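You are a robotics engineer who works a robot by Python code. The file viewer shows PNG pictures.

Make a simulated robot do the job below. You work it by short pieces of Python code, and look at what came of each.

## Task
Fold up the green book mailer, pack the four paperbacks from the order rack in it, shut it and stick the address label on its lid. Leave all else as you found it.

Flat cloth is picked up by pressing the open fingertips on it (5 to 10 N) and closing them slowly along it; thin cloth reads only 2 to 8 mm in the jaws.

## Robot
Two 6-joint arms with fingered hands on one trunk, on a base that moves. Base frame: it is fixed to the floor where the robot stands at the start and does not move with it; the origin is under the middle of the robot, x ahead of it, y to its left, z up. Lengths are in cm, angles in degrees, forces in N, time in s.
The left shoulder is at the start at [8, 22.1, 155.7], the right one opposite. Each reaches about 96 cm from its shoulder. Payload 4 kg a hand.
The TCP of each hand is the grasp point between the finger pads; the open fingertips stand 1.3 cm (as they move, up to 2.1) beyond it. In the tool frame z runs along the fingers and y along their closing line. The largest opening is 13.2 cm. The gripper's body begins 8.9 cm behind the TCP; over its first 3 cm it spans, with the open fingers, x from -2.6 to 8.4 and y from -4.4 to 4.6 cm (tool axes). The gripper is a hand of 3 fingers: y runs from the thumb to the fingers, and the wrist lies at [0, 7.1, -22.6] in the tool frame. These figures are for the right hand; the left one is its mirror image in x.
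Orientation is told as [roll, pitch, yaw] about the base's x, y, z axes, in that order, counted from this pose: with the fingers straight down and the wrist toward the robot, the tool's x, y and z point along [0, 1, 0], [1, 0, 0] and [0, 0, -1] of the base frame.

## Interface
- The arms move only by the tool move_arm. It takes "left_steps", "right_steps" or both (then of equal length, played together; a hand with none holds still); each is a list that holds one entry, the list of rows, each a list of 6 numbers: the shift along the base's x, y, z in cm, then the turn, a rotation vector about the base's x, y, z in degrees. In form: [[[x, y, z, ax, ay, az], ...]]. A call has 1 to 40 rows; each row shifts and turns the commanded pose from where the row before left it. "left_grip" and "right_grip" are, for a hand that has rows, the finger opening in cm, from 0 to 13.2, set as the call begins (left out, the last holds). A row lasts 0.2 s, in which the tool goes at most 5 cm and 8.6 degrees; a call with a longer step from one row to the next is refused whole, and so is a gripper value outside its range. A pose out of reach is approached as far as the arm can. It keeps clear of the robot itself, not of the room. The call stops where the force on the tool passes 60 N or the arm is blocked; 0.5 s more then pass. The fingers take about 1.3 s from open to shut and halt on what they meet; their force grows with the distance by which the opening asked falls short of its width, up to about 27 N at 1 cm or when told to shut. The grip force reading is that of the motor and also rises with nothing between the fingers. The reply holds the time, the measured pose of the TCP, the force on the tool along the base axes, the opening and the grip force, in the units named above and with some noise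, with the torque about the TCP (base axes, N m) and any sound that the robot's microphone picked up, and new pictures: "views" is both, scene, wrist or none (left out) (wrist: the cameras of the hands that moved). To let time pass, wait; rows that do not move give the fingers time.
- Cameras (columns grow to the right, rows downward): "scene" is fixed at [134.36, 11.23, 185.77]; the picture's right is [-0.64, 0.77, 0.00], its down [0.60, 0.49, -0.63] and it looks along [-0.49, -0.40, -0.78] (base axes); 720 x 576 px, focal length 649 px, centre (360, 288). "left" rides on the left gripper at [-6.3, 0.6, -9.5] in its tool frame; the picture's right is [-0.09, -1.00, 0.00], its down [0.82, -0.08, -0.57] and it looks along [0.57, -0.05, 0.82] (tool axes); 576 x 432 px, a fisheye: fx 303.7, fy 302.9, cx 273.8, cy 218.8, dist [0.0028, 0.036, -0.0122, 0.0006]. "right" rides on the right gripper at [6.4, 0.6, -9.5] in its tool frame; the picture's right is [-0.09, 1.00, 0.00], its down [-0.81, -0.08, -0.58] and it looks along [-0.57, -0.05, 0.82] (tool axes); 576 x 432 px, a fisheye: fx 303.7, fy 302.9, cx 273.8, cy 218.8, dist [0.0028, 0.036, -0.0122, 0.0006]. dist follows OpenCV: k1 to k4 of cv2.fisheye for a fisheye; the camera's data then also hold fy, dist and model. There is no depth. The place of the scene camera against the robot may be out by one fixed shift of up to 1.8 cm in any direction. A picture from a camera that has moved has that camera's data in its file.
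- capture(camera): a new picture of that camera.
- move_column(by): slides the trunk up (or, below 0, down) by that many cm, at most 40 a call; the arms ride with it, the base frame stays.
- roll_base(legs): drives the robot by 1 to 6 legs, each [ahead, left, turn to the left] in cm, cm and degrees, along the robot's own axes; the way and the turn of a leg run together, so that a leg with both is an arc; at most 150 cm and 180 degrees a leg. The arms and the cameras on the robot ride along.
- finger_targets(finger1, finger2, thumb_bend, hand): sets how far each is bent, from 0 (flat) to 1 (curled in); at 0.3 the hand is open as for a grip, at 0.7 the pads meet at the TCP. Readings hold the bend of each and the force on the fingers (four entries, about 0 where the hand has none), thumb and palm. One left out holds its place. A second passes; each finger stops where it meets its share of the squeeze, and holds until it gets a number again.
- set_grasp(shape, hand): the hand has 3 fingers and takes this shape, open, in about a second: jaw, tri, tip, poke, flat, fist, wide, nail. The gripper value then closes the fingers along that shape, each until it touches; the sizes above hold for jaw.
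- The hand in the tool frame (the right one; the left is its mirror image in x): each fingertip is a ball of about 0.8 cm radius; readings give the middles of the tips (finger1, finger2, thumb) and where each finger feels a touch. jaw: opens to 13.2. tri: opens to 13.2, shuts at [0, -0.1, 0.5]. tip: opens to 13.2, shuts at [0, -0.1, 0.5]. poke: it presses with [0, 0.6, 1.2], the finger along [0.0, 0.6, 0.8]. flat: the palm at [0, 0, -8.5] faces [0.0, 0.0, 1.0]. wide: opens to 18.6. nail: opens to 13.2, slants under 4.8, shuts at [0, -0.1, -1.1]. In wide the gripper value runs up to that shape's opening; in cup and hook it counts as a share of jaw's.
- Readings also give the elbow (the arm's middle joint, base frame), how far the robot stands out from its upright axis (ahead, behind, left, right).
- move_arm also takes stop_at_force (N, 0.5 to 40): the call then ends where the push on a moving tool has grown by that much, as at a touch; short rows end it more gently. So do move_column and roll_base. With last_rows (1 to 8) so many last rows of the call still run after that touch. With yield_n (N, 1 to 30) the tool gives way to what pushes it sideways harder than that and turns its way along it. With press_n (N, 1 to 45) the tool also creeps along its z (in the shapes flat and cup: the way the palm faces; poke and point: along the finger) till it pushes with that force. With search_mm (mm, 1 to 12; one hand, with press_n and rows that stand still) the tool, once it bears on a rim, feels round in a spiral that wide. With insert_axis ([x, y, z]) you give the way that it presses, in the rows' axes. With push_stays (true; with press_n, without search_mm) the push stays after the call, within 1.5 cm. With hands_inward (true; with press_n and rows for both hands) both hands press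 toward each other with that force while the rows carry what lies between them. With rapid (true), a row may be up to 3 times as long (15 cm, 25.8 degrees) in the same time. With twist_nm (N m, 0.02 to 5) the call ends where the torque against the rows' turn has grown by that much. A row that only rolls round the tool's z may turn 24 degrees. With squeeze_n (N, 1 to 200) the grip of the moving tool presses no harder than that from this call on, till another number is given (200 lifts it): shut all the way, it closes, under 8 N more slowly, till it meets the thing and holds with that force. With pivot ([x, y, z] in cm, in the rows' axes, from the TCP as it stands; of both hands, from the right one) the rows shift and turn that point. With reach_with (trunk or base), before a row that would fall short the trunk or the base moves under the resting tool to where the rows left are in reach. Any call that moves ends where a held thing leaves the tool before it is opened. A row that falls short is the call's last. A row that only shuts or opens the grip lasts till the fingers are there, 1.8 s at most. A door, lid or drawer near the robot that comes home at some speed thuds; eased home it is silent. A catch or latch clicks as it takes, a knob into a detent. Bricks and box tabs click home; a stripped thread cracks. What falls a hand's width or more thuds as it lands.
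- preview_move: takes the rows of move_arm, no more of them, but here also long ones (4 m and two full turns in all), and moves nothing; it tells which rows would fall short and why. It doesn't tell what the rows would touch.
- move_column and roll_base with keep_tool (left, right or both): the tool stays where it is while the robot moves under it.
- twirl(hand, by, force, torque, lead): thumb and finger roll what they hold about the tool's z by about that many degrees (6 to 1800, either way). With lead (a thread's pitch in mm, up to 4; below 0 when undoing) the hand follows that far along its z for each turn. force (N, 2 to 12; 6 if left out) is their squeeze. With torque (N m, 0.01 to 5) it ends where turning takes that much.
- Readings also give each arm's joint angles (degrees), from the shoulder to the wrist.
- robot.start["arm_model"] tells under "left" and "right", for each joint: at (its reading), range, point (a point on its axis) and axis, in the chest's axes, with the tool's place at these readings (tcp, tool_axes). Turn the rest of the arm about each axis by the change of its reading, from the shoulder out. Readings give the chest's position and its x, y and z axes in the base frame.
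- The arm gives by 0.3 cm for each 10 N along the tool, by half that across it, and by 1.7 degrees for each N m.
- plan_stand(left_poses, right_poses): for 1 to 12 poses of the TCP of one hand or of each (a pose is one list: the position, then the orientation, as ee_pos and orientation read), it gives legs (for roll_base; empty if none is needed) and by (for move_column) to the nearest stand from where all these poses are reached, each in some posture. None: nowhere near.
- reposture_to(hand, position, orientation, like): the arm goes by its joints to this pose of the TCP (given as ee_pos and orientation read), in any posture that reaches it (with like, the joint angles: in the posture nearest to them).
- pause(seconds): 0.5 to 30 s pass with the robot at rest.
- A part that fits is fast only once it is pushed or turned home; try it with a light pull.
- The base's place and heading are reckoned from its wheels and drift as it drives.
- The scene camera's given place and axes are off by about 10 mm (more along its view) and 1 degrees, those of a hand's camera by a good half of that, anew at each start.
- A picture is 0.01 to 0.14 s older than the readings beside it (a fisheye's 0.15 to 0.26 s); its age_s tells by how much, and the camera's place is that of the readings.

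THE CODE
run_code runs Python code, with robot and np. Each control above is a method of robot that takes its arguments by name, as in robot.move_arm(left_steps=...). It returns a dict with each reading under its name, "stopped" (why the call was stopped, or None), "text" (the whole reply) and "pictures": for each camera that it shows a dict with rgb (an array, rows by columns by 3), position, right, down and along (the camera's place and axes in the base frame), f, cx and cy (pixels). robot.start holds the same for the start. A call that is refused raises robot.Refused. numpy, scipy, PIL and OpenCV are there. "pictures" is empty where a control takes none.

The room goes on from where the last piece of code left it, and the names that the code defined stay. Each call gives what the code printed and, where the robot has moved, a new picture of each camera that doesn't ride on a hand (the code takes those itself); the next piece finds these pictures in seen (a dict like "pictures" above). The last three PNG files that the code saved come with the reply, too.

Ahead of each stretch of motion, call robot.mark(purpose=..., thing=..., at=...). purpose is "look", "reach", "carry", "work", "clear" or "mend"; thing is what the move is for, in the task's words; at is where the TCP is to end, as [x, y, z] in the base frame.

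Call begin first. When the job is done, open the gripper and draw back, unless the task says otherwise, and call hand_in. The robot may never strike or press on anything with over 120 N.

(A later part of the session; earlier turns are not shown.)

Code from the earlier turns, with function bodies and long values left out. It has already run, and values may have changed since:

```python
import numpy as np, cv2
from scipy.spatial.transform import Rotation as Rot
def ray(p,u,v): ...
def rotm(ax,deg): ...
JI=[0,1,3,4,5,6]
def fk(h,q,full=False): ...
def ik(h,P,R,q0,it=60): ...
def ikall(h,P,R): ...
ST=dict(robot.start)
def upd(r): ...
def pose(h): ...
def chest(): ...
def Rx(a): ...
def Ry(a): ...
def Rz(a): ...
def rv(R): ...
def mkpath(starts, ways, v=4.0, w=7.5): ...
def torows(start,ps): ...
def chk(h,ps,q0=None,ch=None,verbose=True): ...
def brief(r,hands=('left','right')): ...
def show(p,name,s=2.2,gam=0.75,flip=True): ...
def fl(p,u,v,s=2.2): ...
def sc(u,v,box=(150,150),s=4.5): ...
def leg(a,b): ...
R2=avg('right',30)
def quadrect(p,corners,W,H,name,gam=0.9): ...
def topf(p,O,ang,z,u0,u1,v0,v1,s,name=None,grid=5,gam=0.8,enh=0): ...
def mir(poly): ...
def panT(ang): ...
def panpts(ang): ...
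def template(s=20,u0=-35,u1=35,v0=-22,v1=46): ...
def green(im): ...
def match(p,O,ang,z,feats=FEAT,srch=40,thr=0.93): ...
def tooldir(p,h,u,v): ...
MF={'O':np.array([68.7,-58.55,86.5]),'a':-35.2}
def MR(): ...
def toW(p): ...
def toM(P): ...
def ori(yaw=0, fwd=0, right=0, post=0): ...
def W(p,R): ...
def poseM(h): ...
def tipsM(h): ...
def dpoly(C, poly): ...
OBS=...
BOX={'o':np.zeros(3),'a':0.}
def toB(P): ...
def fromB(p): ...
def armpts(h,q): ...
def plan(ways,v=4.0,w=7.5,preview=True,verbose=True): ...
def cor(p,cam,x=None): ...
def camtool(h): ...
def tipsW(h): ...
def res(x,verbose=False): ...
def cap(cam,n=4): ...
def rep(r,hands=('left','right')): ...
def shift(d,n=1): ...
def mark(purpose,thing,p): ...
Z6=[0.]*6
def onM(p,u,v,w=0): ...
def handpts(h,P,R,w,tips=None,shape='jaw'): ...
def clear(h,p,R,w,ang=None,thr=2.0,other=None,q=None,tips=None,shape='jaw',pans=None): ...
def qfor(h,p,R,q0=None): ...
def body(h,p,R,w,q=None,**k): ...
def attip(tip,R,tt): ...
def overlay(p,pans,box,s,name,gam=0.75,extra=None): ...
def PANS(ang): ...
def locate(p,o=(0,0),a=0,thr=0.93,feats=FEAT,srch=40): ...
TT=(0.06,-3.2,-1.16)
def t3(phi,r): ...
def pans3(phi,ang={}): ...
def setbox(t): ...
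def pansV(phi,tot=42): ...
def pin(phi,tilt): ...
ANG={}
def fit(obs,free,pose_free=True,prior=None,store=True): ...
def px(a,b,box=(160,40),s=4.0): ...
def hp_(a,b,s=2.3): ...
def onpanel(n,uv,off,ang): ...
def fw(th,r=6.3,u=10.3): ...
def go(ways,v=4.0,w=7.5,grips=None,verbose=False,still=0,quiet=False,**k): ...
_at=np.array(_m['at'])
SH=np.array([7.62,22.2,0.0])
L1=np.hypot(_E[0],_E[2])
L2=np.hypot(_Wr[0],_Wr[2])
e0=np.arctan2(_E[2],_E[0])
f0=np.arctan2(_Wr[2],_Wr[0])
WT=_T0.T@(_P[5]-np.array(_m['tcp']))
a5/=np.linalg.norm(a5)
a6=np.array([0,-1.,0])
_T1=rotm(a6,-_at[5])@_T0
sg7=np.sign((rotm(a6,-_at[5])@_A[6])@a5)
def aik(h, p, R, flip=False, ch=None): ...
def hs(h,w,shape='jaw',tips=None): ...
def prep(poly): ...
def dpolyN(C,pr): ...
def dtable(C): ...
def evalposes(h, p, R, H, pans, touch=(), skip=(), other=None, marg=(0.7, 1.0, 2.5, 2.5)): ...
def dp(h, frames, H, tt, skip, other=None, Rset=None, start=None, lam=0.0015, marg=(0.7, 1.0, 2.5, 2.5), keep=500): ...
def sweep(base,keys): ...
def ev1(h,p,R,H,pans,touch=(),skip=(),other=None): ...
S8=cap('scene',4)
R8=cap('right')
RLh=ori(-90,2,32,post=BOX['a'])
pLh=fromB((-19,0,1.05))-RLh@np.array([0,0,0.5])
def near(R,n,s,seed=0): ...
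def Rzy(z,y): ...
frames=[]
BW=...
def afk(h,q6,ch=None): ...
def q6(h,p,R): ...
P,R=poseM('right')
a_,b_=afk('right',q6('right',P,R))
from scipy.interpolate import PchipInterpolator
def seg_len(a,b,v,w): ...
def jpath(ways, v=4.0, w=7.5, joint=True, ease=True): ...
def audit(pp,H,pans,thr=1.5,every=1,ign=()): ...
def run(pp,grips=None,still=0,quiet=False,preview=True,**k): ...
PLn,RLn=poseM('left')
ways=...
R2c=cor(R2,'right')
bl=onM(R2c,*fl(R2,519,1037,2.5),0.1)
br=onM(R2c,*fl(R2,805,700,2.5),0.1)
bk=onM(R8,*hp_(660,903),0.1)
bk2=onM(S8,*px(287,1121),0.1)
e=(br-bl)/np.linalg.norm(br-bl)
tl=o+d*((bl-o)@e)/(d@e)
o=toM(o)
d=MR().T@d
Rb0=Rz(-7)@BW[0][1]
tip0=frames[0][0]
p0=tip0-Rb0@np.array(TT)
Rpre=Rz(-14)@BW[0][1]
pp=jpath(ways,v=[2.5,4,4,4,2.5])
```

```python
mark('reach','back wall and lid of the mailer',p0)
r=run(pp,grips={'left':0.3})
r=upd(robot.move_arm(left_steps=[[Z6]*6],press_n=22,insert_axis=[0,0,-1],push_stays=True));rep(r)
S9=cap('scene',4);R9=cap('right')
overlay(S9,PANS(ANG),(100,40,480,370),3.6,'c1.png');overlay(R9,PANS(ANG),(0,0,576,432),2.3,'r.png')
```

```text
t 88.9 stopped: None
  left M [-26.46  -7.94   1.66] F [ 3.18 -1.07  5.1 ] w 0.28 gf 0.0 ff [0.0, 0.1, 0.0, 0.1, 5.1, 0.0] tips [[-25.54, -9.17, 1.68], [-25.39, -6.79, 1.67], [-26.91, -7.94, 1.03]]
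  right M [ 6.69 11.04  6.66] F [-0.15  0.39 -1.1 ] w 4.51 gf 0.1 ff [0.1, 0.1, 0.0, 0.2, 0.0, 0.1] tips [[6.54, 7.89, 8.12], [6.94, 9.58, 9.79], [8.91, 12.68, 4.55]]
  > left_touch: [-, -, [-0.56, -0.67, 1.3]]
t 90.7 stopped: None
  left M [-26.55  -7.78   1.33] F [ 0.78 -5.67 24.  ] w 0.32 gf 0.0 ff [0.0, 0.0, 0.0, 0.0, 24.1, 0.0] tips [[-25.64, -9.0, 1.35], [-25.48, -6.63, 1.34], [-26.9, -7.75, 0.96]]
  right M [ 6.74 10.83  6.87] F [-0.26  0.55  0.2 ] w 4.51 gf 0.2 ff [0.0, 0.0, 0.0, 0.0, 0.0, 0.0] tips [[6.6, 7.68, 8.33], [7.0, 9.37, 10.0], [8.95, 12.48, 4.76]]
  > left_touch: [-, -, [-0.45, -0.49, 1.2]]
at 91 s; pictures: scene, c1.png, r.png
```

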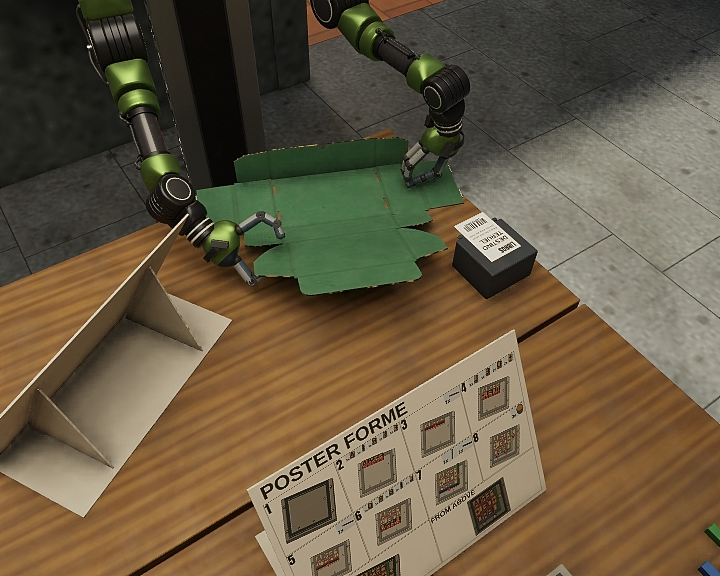

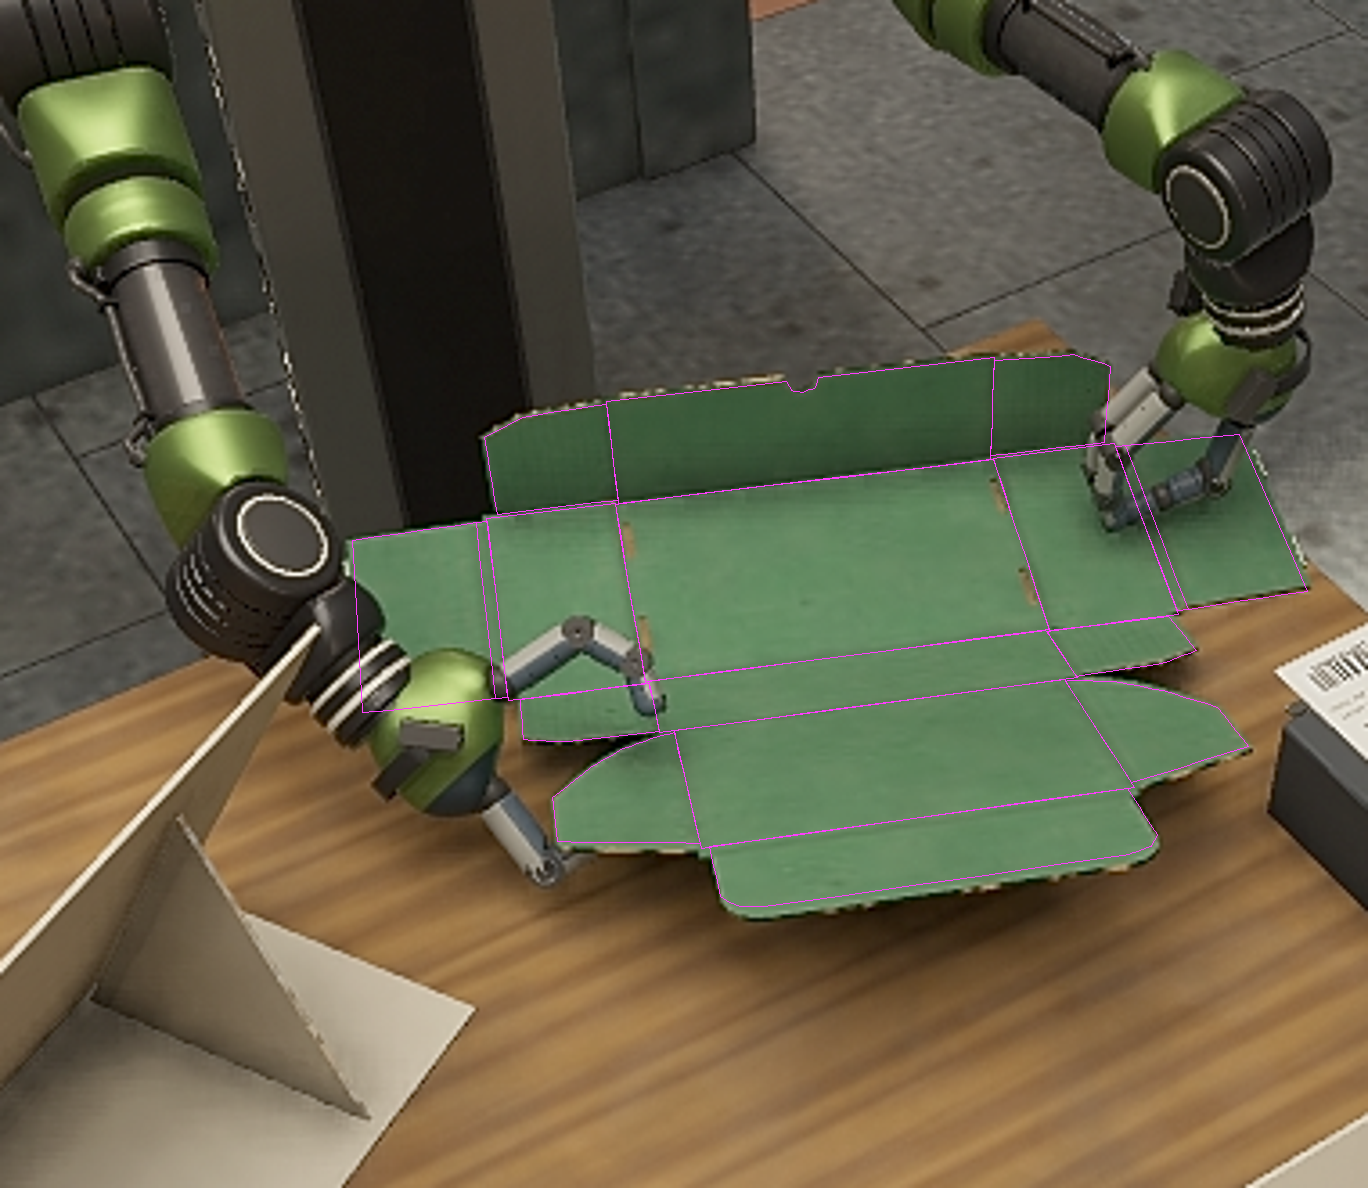

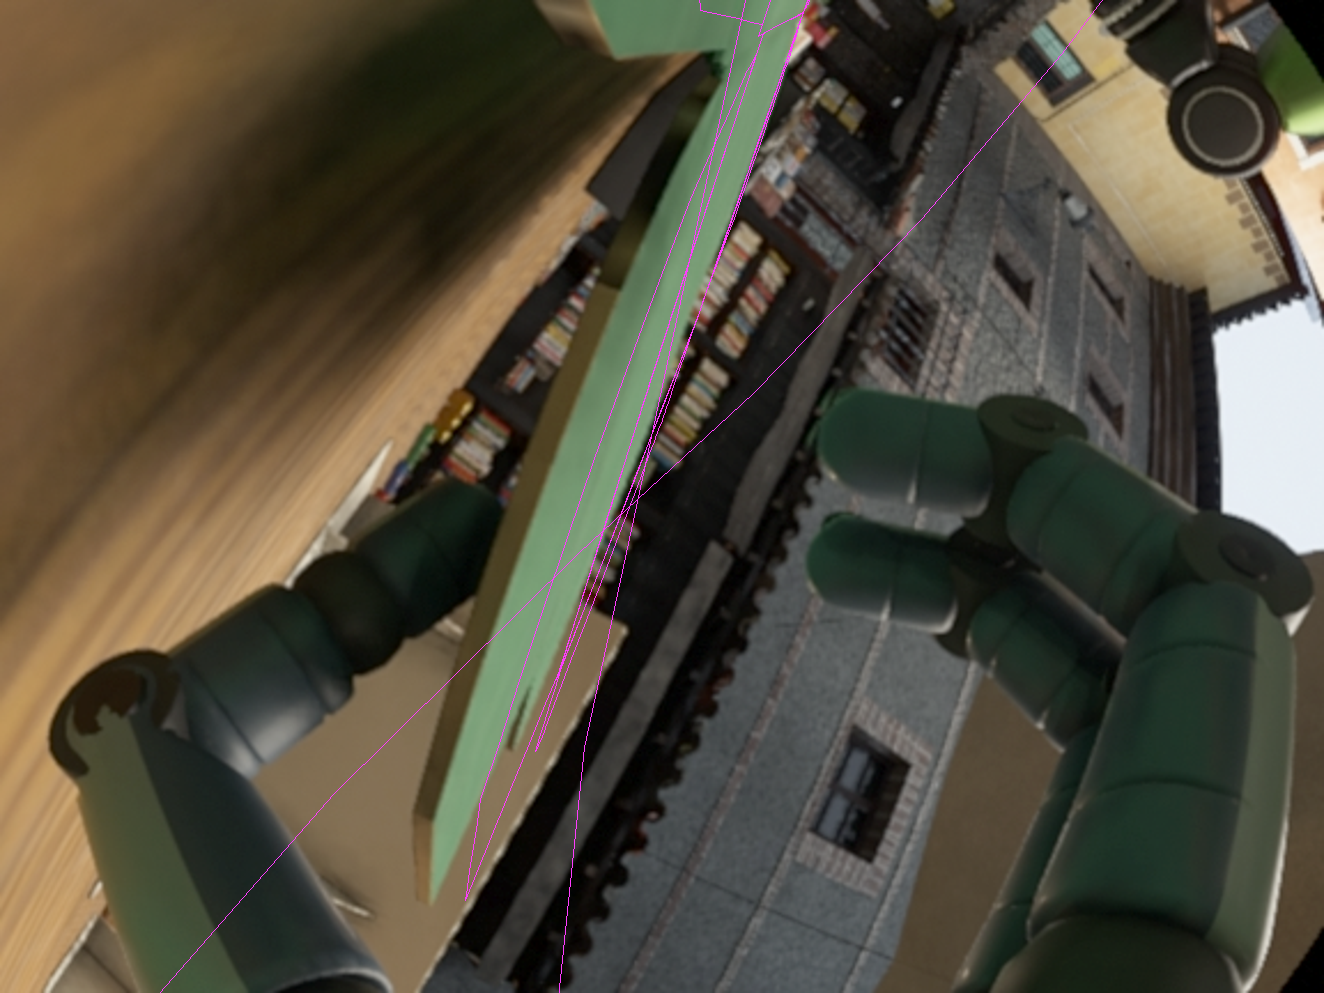

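```python
ANG['F']=88
def bwpose(B,l,R): return attip(onpanel('wR',(14.2,23.5),-0.92,{**ANG,'B':B,'lid':l}),R,TT)
KB=[(40,0,Rz(-4)@BW[1][1]),(60,3,Rz(-2)@BW[2][1]),(80,6,BW[3][1]),(100,8,BW[4][1]),(114,8,BW[5][1])]
pp=jpath({'right':[bwpose(*k) for k in KB]},v=2.5)
audit(pp,{'right':hs('right',4.6,'nail'),'left':hs('left',0.3)},lambda t:PANS({**ANG,'B':np.interp(t,[0,1],[24,114]),'lid':8*t}),thr=1.0,every=2)
mark('work','back wall of the mailer (fold up)',bwpose(*KB[-1])[0])
r=run(pp,still=2)
ANG['B']=114;ANG['lid']=8
S9=cap('scene',4);L9=cap('left')
overlay(S9,PANS(ANG),(160,40,480,300),4.3,'c1.png');overlay(L9,PANS(ANG),(0,0,576,432),2.3,'l.png')
```

```text
right 12 rows ok True qmin [  -4.   -9.   50.   50.  -61. -158.] qmax [   1.   20.  103.   60.  -34. -133.]
  0  R{'wR': -0.6}
  2  R{'wR': -0.7}
  4  R{'wR': -0.9}
  6  R{'wR': -0.8}
  8  R{'wR': -0.7}
  10  R{'wR': -0.7}
t 95.0 stopped: None
  left M [-26.56  -7.91   2.06] F [ 2.88 -2.38 21.  ] w 0.21 gf 0.0 ff [0.0, 0.1, 0.0, 0.0, 21.3, 0.0] tips [[-25.64, -9.14, 2.07], [-25.48, -6.76, 2.07], [-27.32, -7.85, 1.09]]
  right M [  5.93 -11.79  14.2 ] F [0.32 0.59 1.5 ] w 4.58 gf 0.0 ff [0.1, 0.1, 0.1, 0.0, 1.1, 0.1] tips [[7.6, -14.83, 14.24], [6.54, -14.42, 16.36], [6.88, -8.45, 14.09]]
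  > left_touch: [-, -, [-0.56, -1.24, 1.48]]
  > right_touch: [-, -, [0.23, -2.68, -0.85]]
at 95 s; pictures: scene, c1.png, l.png
```

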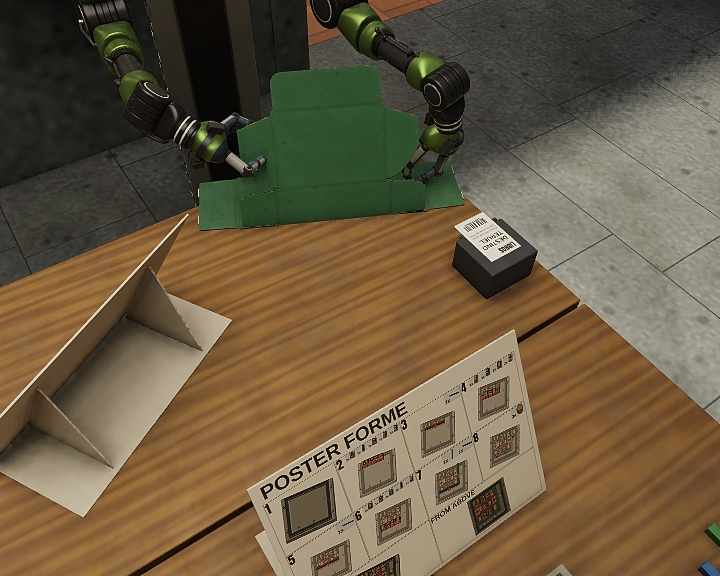

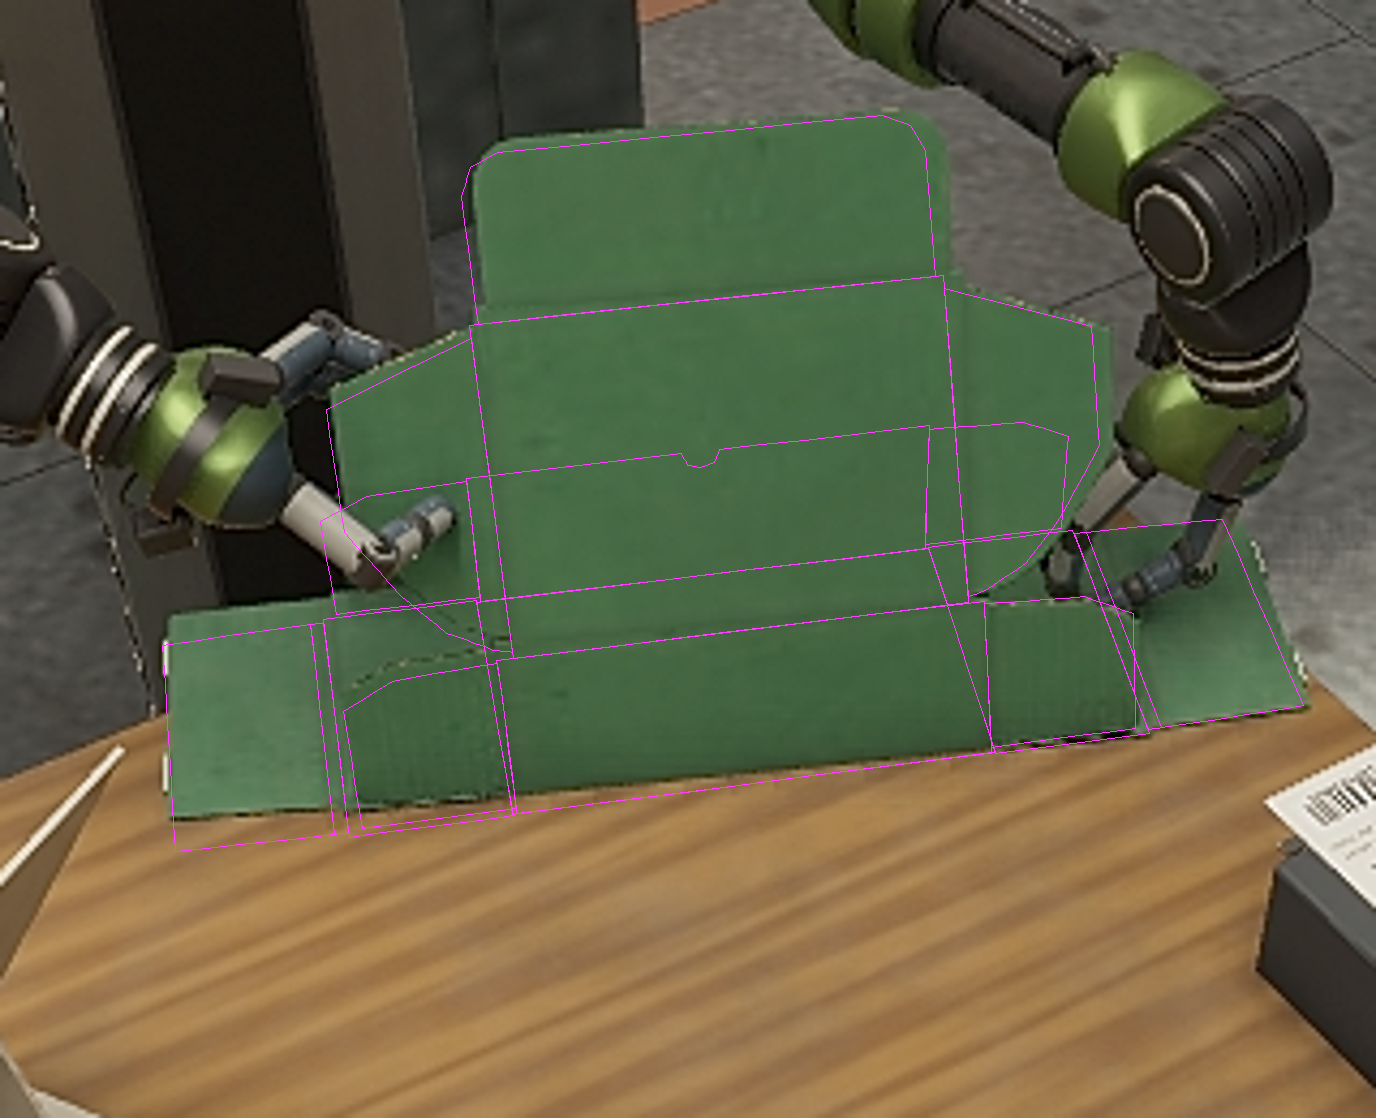

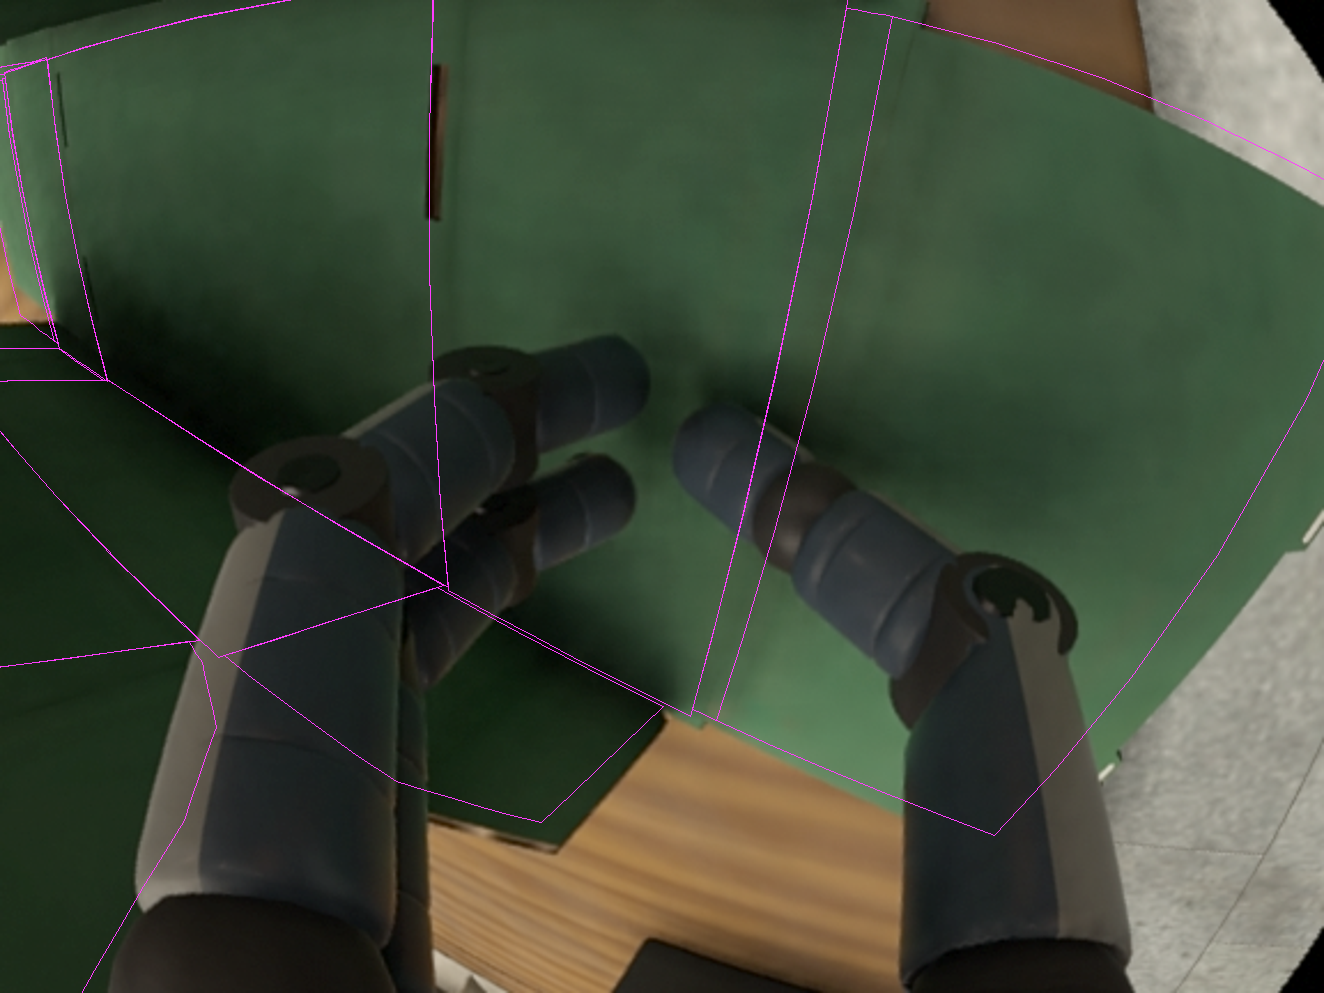

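```python
q_=lambda a,b:px(a,b,(160,40),4.3)
fit([(S9,'IR',(28.8,7.55),q_(170,820)),(S9,'IR',(28.8,-7.55),q_(170,617)),(S9,'IL',(-28.8,7.55),q_(1308,707)),(S9,'wL',(-18.4,28.6),q_(1110,328)),(S9,'wR',(18.4,28.6),q_(332,390)),
 (S9,'eBR',(19.7,14.4),q_(350,690)),(S9,'eBL',(-19.7,14.4),q_(1135,614)),(S9,'lid',(11.3,31.7),q_(476,305)),(S9,'lid',(-11.3,31.7),q_(958,272)),
 (L9,'eBL',(-19.7,14.4),hp_(557,850)),(L9,'eBL',(-19.7,8.3),hp_(665,718)),(L9,'base',(-11.8,-5.93),hp_(440,65)),(L9,'base',(-11.8,-2.62),hp_(435,219))],['B','lid','wR'])
overlay(S9,PANS(ANG),(160,40,480,300),4.3,'c1.png')
R9=cap('right');overlay(R9,PANS(ANG),(0,0,576,432),2.3,'r.png')
```

```text
box [-7.86 -9.91 -7.07] {'B': (110.8, 2.4), 'lid': (9.6, 5.3), 'wR': (-1.2, 16.1)} res [1.8 1.9 1.1 0.8 0.9 0.8 1.2 1.2 0.2 1.6 1.6 0.1 0.5]
at 95 s; pictures: c1.png, r.png
```

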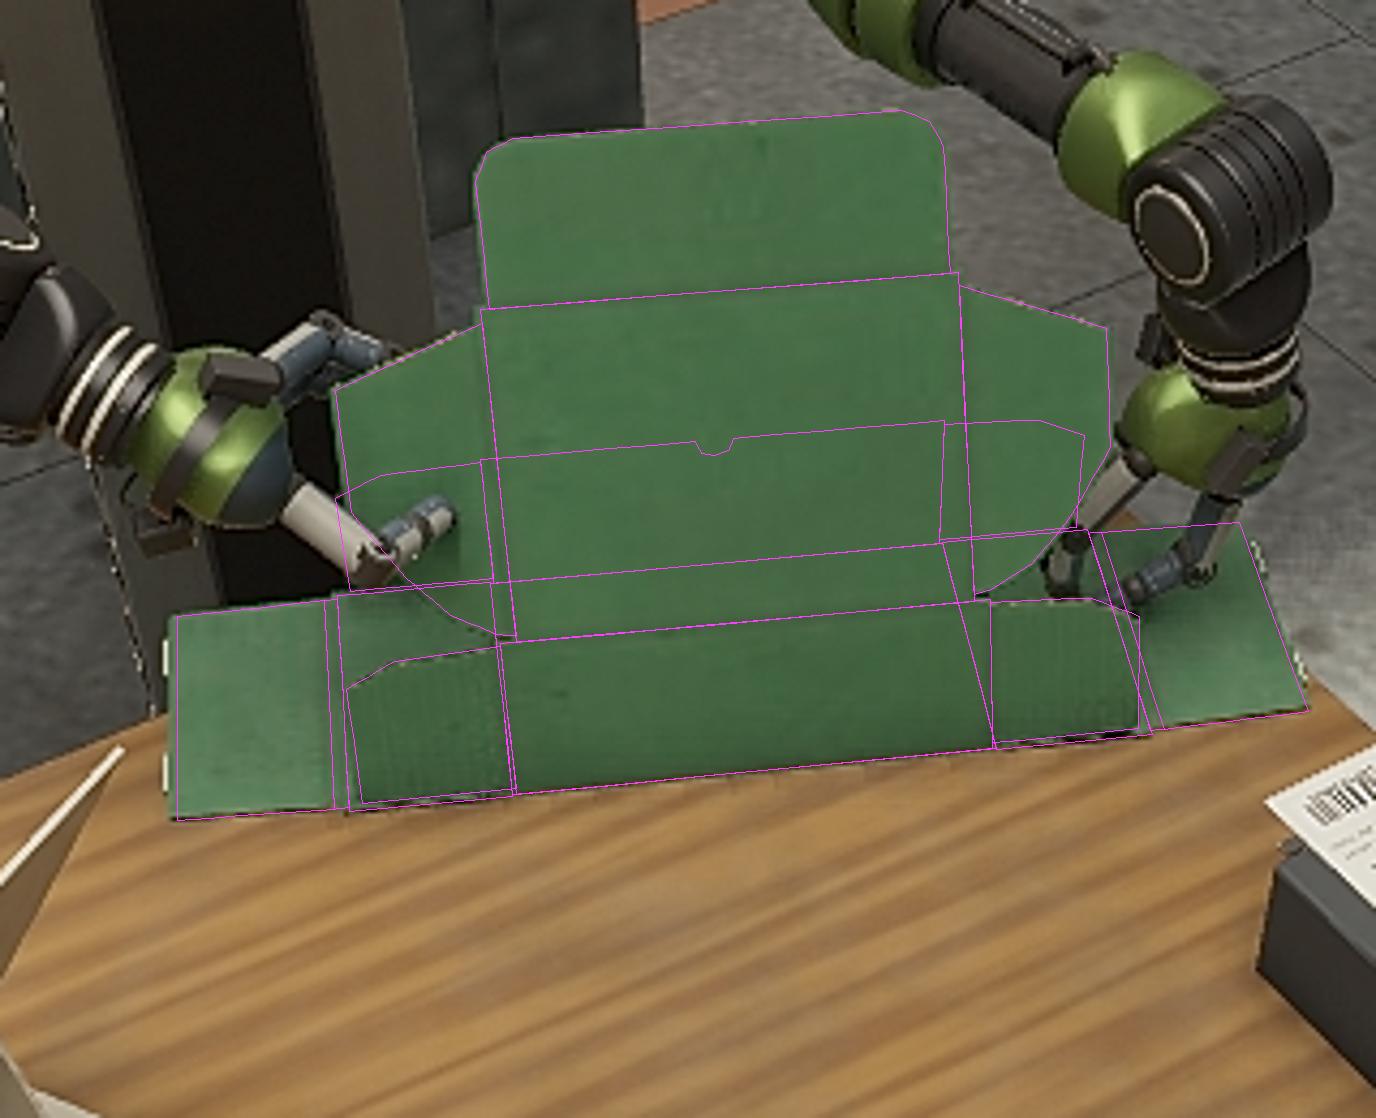

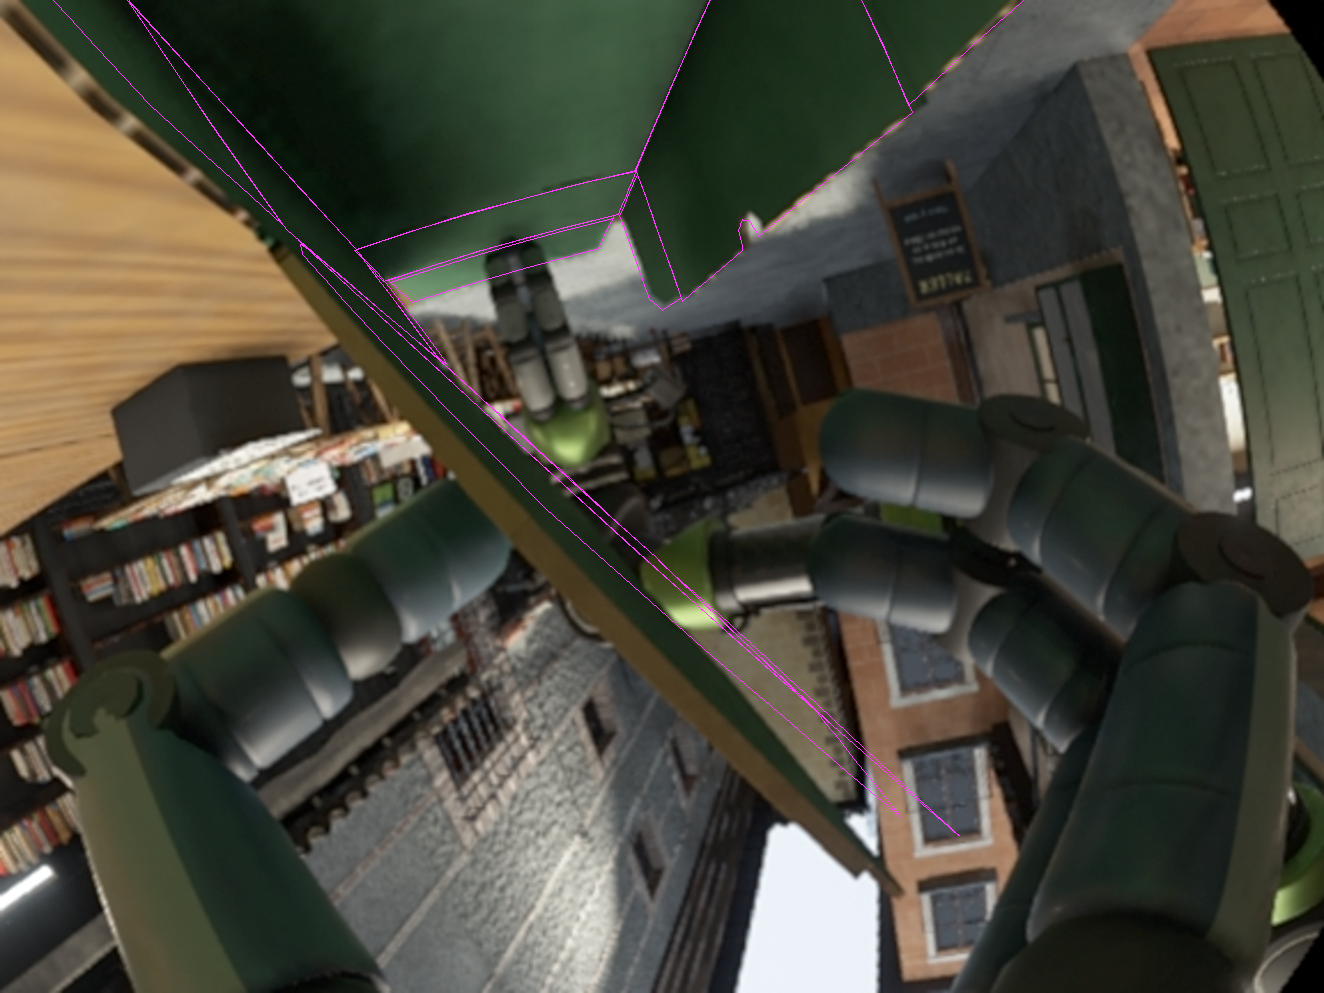

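```python
ob=[(S9,'IR',(28.8,7.55),q_(170,820)),(S9,'IR',(28.8,-7.55),q_(170,617)),(S9,'IL',(-28.8,7.55),q_(1308,707)),(S9,'wL',(-18.4,28.6),q_(1110,328)),(S9,'wR',(18.4,28.6),q_(332,390)),
 (S9,'eBR',(19.7,14.4),q_(350,690)),(S9,'eBL',(-19.7,14.4),q_(1135,614)),(S9,'lid',(11.3,31.7),q_(476,305)),(S9,'lid',(-11.3,31.7),q_(958,272)),
 (L9,'eBL',(-19.7,14.4),hp_(557,850)),(L9,'eBL',(-19.7,8.3),hp_(665,718)),(L9,'base',(-11.8,-5.93),hp_(440,65)),(L9,'base',(-11.8,-2.62),hp_(435,219)),
 (R9,'wR',(18.4,28.6),hp_(862,868)),(R9,'wR',(18.4,22.9),hp_(512,528)),(R9,'eBR',(12.1,15.85),hp_(258,228)),(R9,'eFL',(-19.7,-14.4),hp_(662,308)),(R9,'F',(12.1,-16.05),hp_(925,98))]
fit(ob,['B','lid','wR','F'])
for k in ('B',):
    print(clear('left',*poseM('left'),0.3,{**ANG,'B':120},thr=3))
```

```text
box [-7.8  -9.9  -6.85] {'B': (109.6, 1.3), 'lid': (8.1, 2.2), 'wR': (0.0, 2.6), 'F': (84.6, 1.6)} res [1.6 1.4 0.8 0.5 1.  1.  1.1 2.  0.7 2.2 1.9 0.7 1.  1.4 0.6 2.3 4.  2. ]
{'table': 0.5, 'eBL': 2.3, 'SL': 0.3, 'PL': 0.6, 'IL': 0.9, 'wL': 1.5}
at 95 s; pictures: none, as the robot has not moved
```

```python
Rk=poseM('right')[1]
tipb=toB(tipsM('right')[2]);print(tipb)
def rotB(tip,d): 
    hp=np.array([0,8,0.]);return fromB(hp+Rx(d)@(tip-hp))
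ws=[attip(rotB(tipb,d),Rk,TT) for d in (4.5,9)]
mark('work','back wall of the mailer (overbend)',ws[-1][0])
r=go({'right':ws},v=0.8,still=2)
R9=cap('right');overlay(R9,PANS({**ANG,'B':118.6}),(0,0,576,432),2.3,'r.png')
S9=cap('scene',4);overlay(S9,PANS({**ANG,'B':118.6}),(160,40,480,300),4.3,'c1.png')
```

```text
[14.4   3.2  14.06]
t 96.3 stopped: None
  left M [-26.56  -7.87   1.84] F [ 2.05 -2.59 20.5 ] w 0.34 gf 0.0 ff [0.0, 0.0, 0.0, 0.0, 20.2, 0.0] tips [[-25.65, -9.09, 1.85], [-25.49, -6.72, 1.85], [-27.28, -7.78, 0.97]]
  right M [  5.77 -13.71  13.32] F [0.12 1.06 0.6 ] w 4.59 gf 0.1 ff [0.1, 0.0, 0.0, 0.0, 1.3, 0.1] tips [[7.45, -16.75, 13.36], [6.38, -16.34, 15.49], [6.72, -10.37, 13.21]]
  > left_touch: [-, -, [-0.43, -1.06, 1.42]]
  > right_touch: [-, -, [0.57, -3.01, -0.38]]
at 96 s; pictures: scene, r.png, c1.png
```

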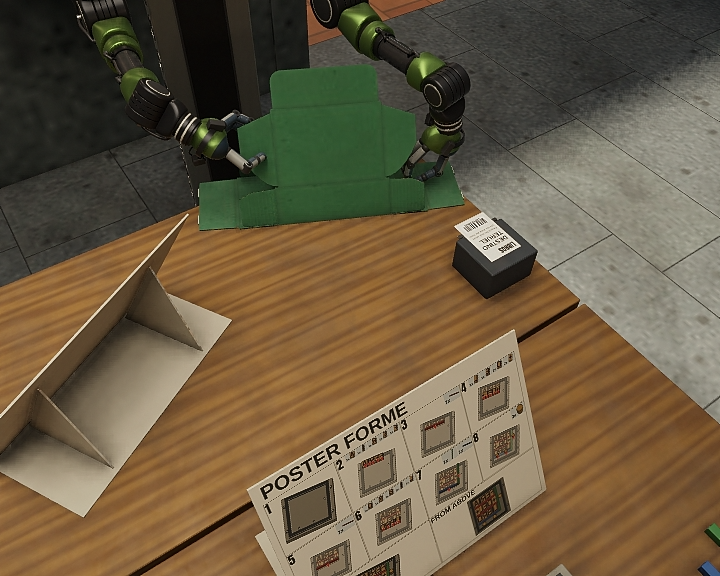

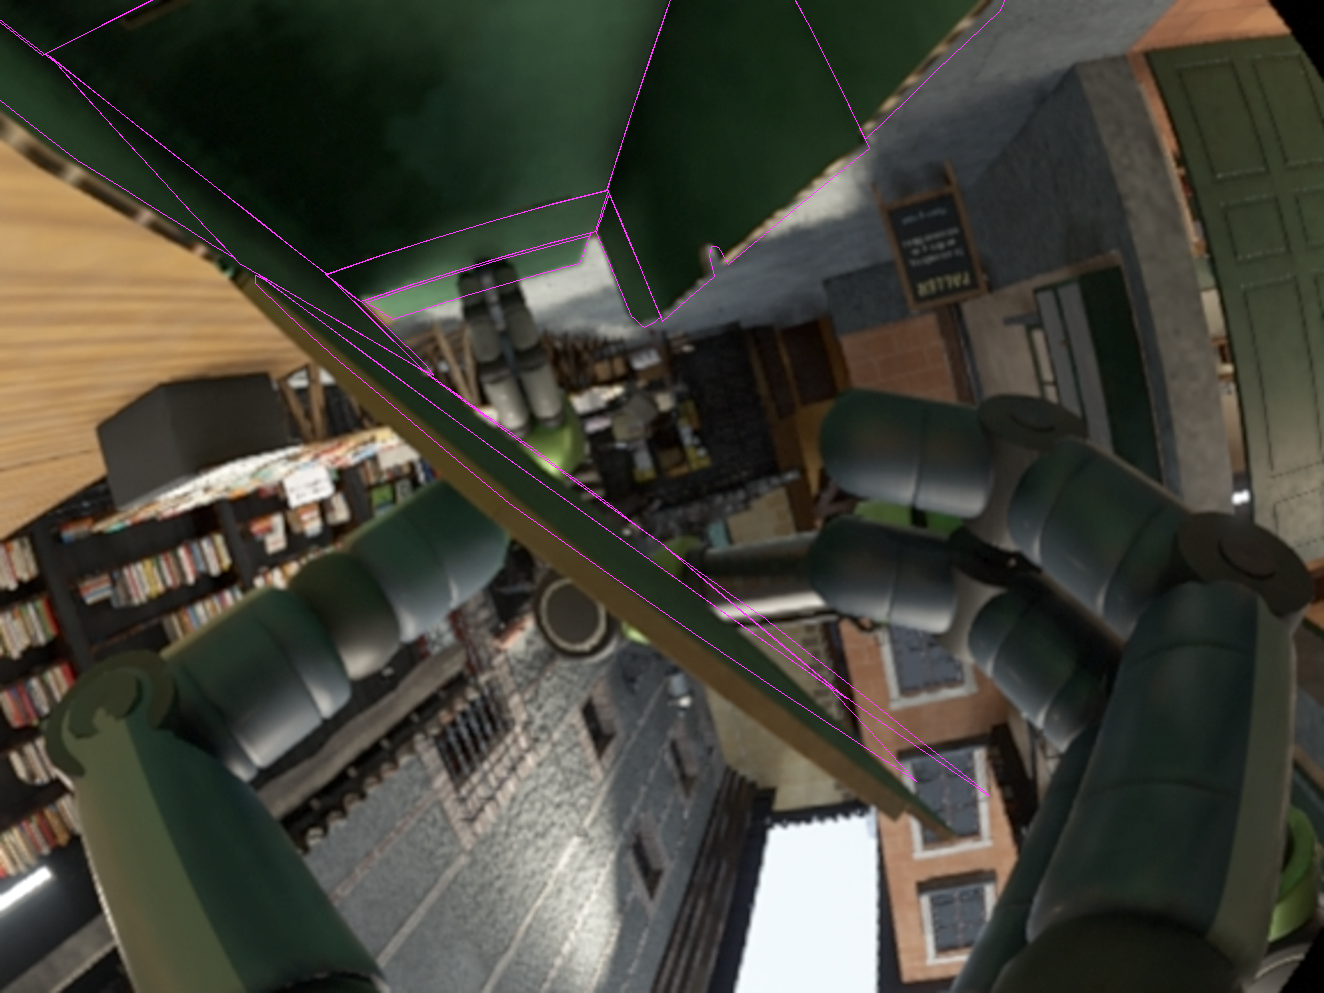

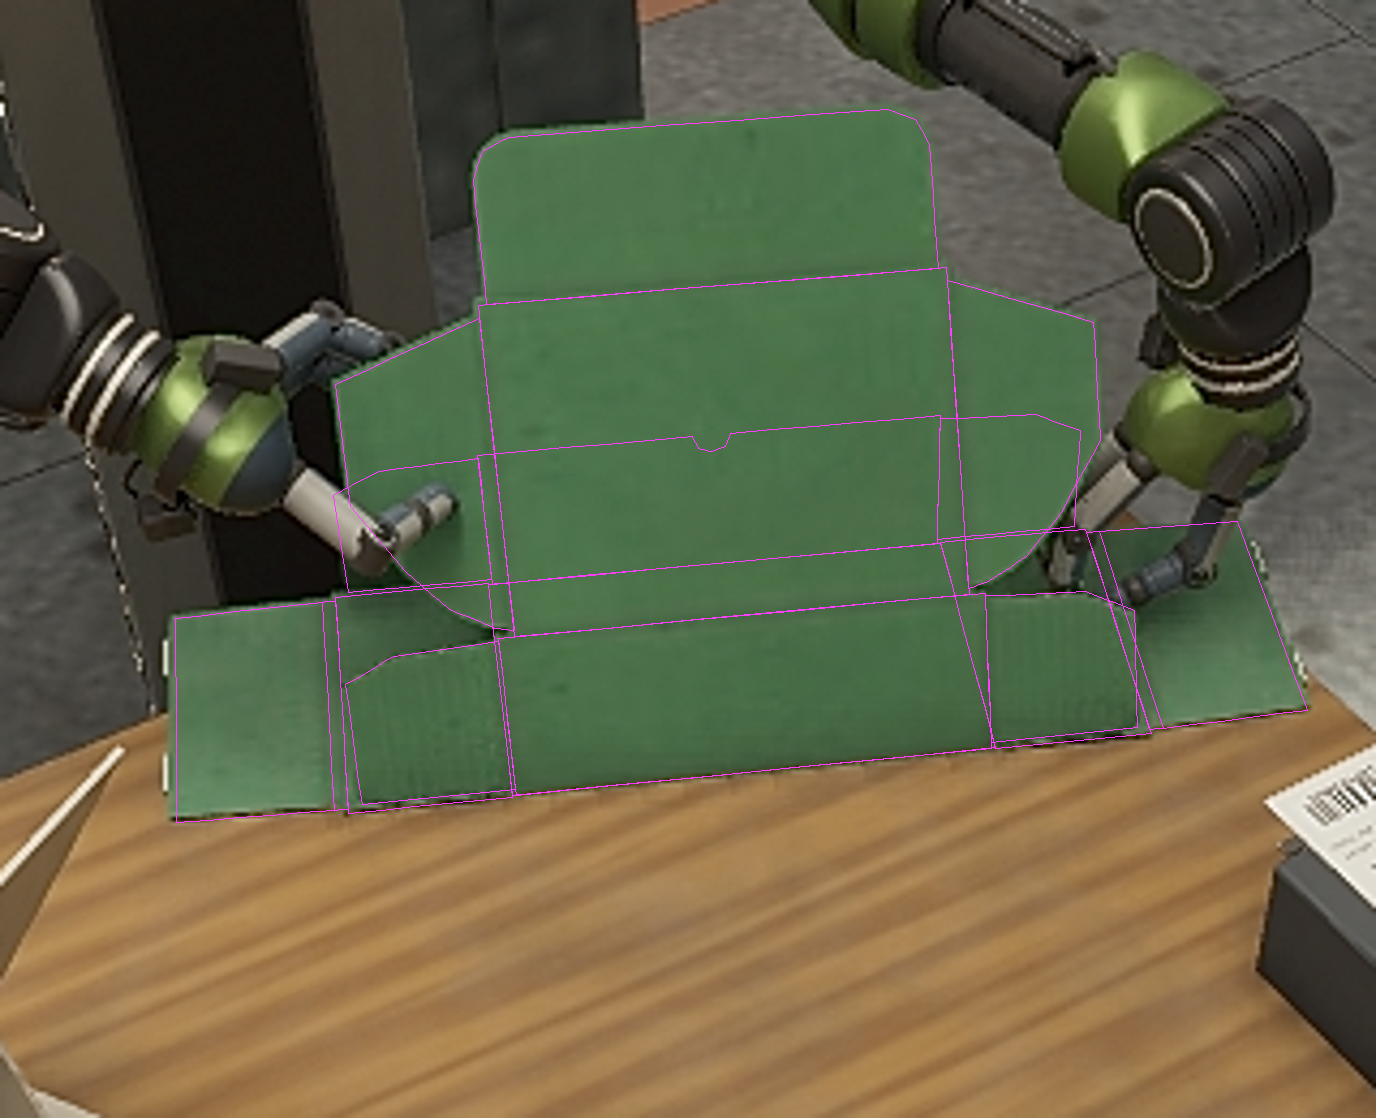

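```python
tipb=toB(tipsM('right')[2])
ws=[attip(rotB(tipb,2.5),Rk,TT),attip(rotB(tipb,-12),Rk,TT),attip(rotB(tipb,-26),BW[4][1],TT),attip(rotB(tipb,-42),BW[3][1],TT)]
mark('clear','back wall of the mailer',ws[-1][0])
r=go({'right':ws},v=2.2,still=3)
ANG.update(B=88,lid=0,wR=0)
R9=cap('right');overlay(R9,PANS(ANG),(0,0,576,432),2.3,'r.png')
S9=cap('scene',4);overlay(S9,PANS(ANG),(160,40,480,300),4.3,'c1.png')
```

```text
t 98.5 stopped: None
  left M [-26.55  -7.86   1.83] F [ 0.28 -4.07 21.7 ] w 0.34 gf 0.1 ff [0.1, 0.0, 0.0, 0.0, 22.1, 0.0] tips [[-25.64, -9.09, 1.84], [-25.48, -6.71, 1.84], [-27.27, -7.78, 0.96]]
  right M [ 6.96 -3.01 15.62] F [ 0.18 -0.61  0.4 ] w 4.55 gf 0.0 ff [0.0, 0.0, 0.0, 0.0, 0.0, 0.0] tips [[8.44, -6.08, 16.3], [7.73, -5.01, 18.34], [8.07, 0.07, 14.46]]
  > left_touch: [-, -, [-0.43, -1.09, 1.44]]
at 98 s; pictures: scene, r.png, c1.png
```

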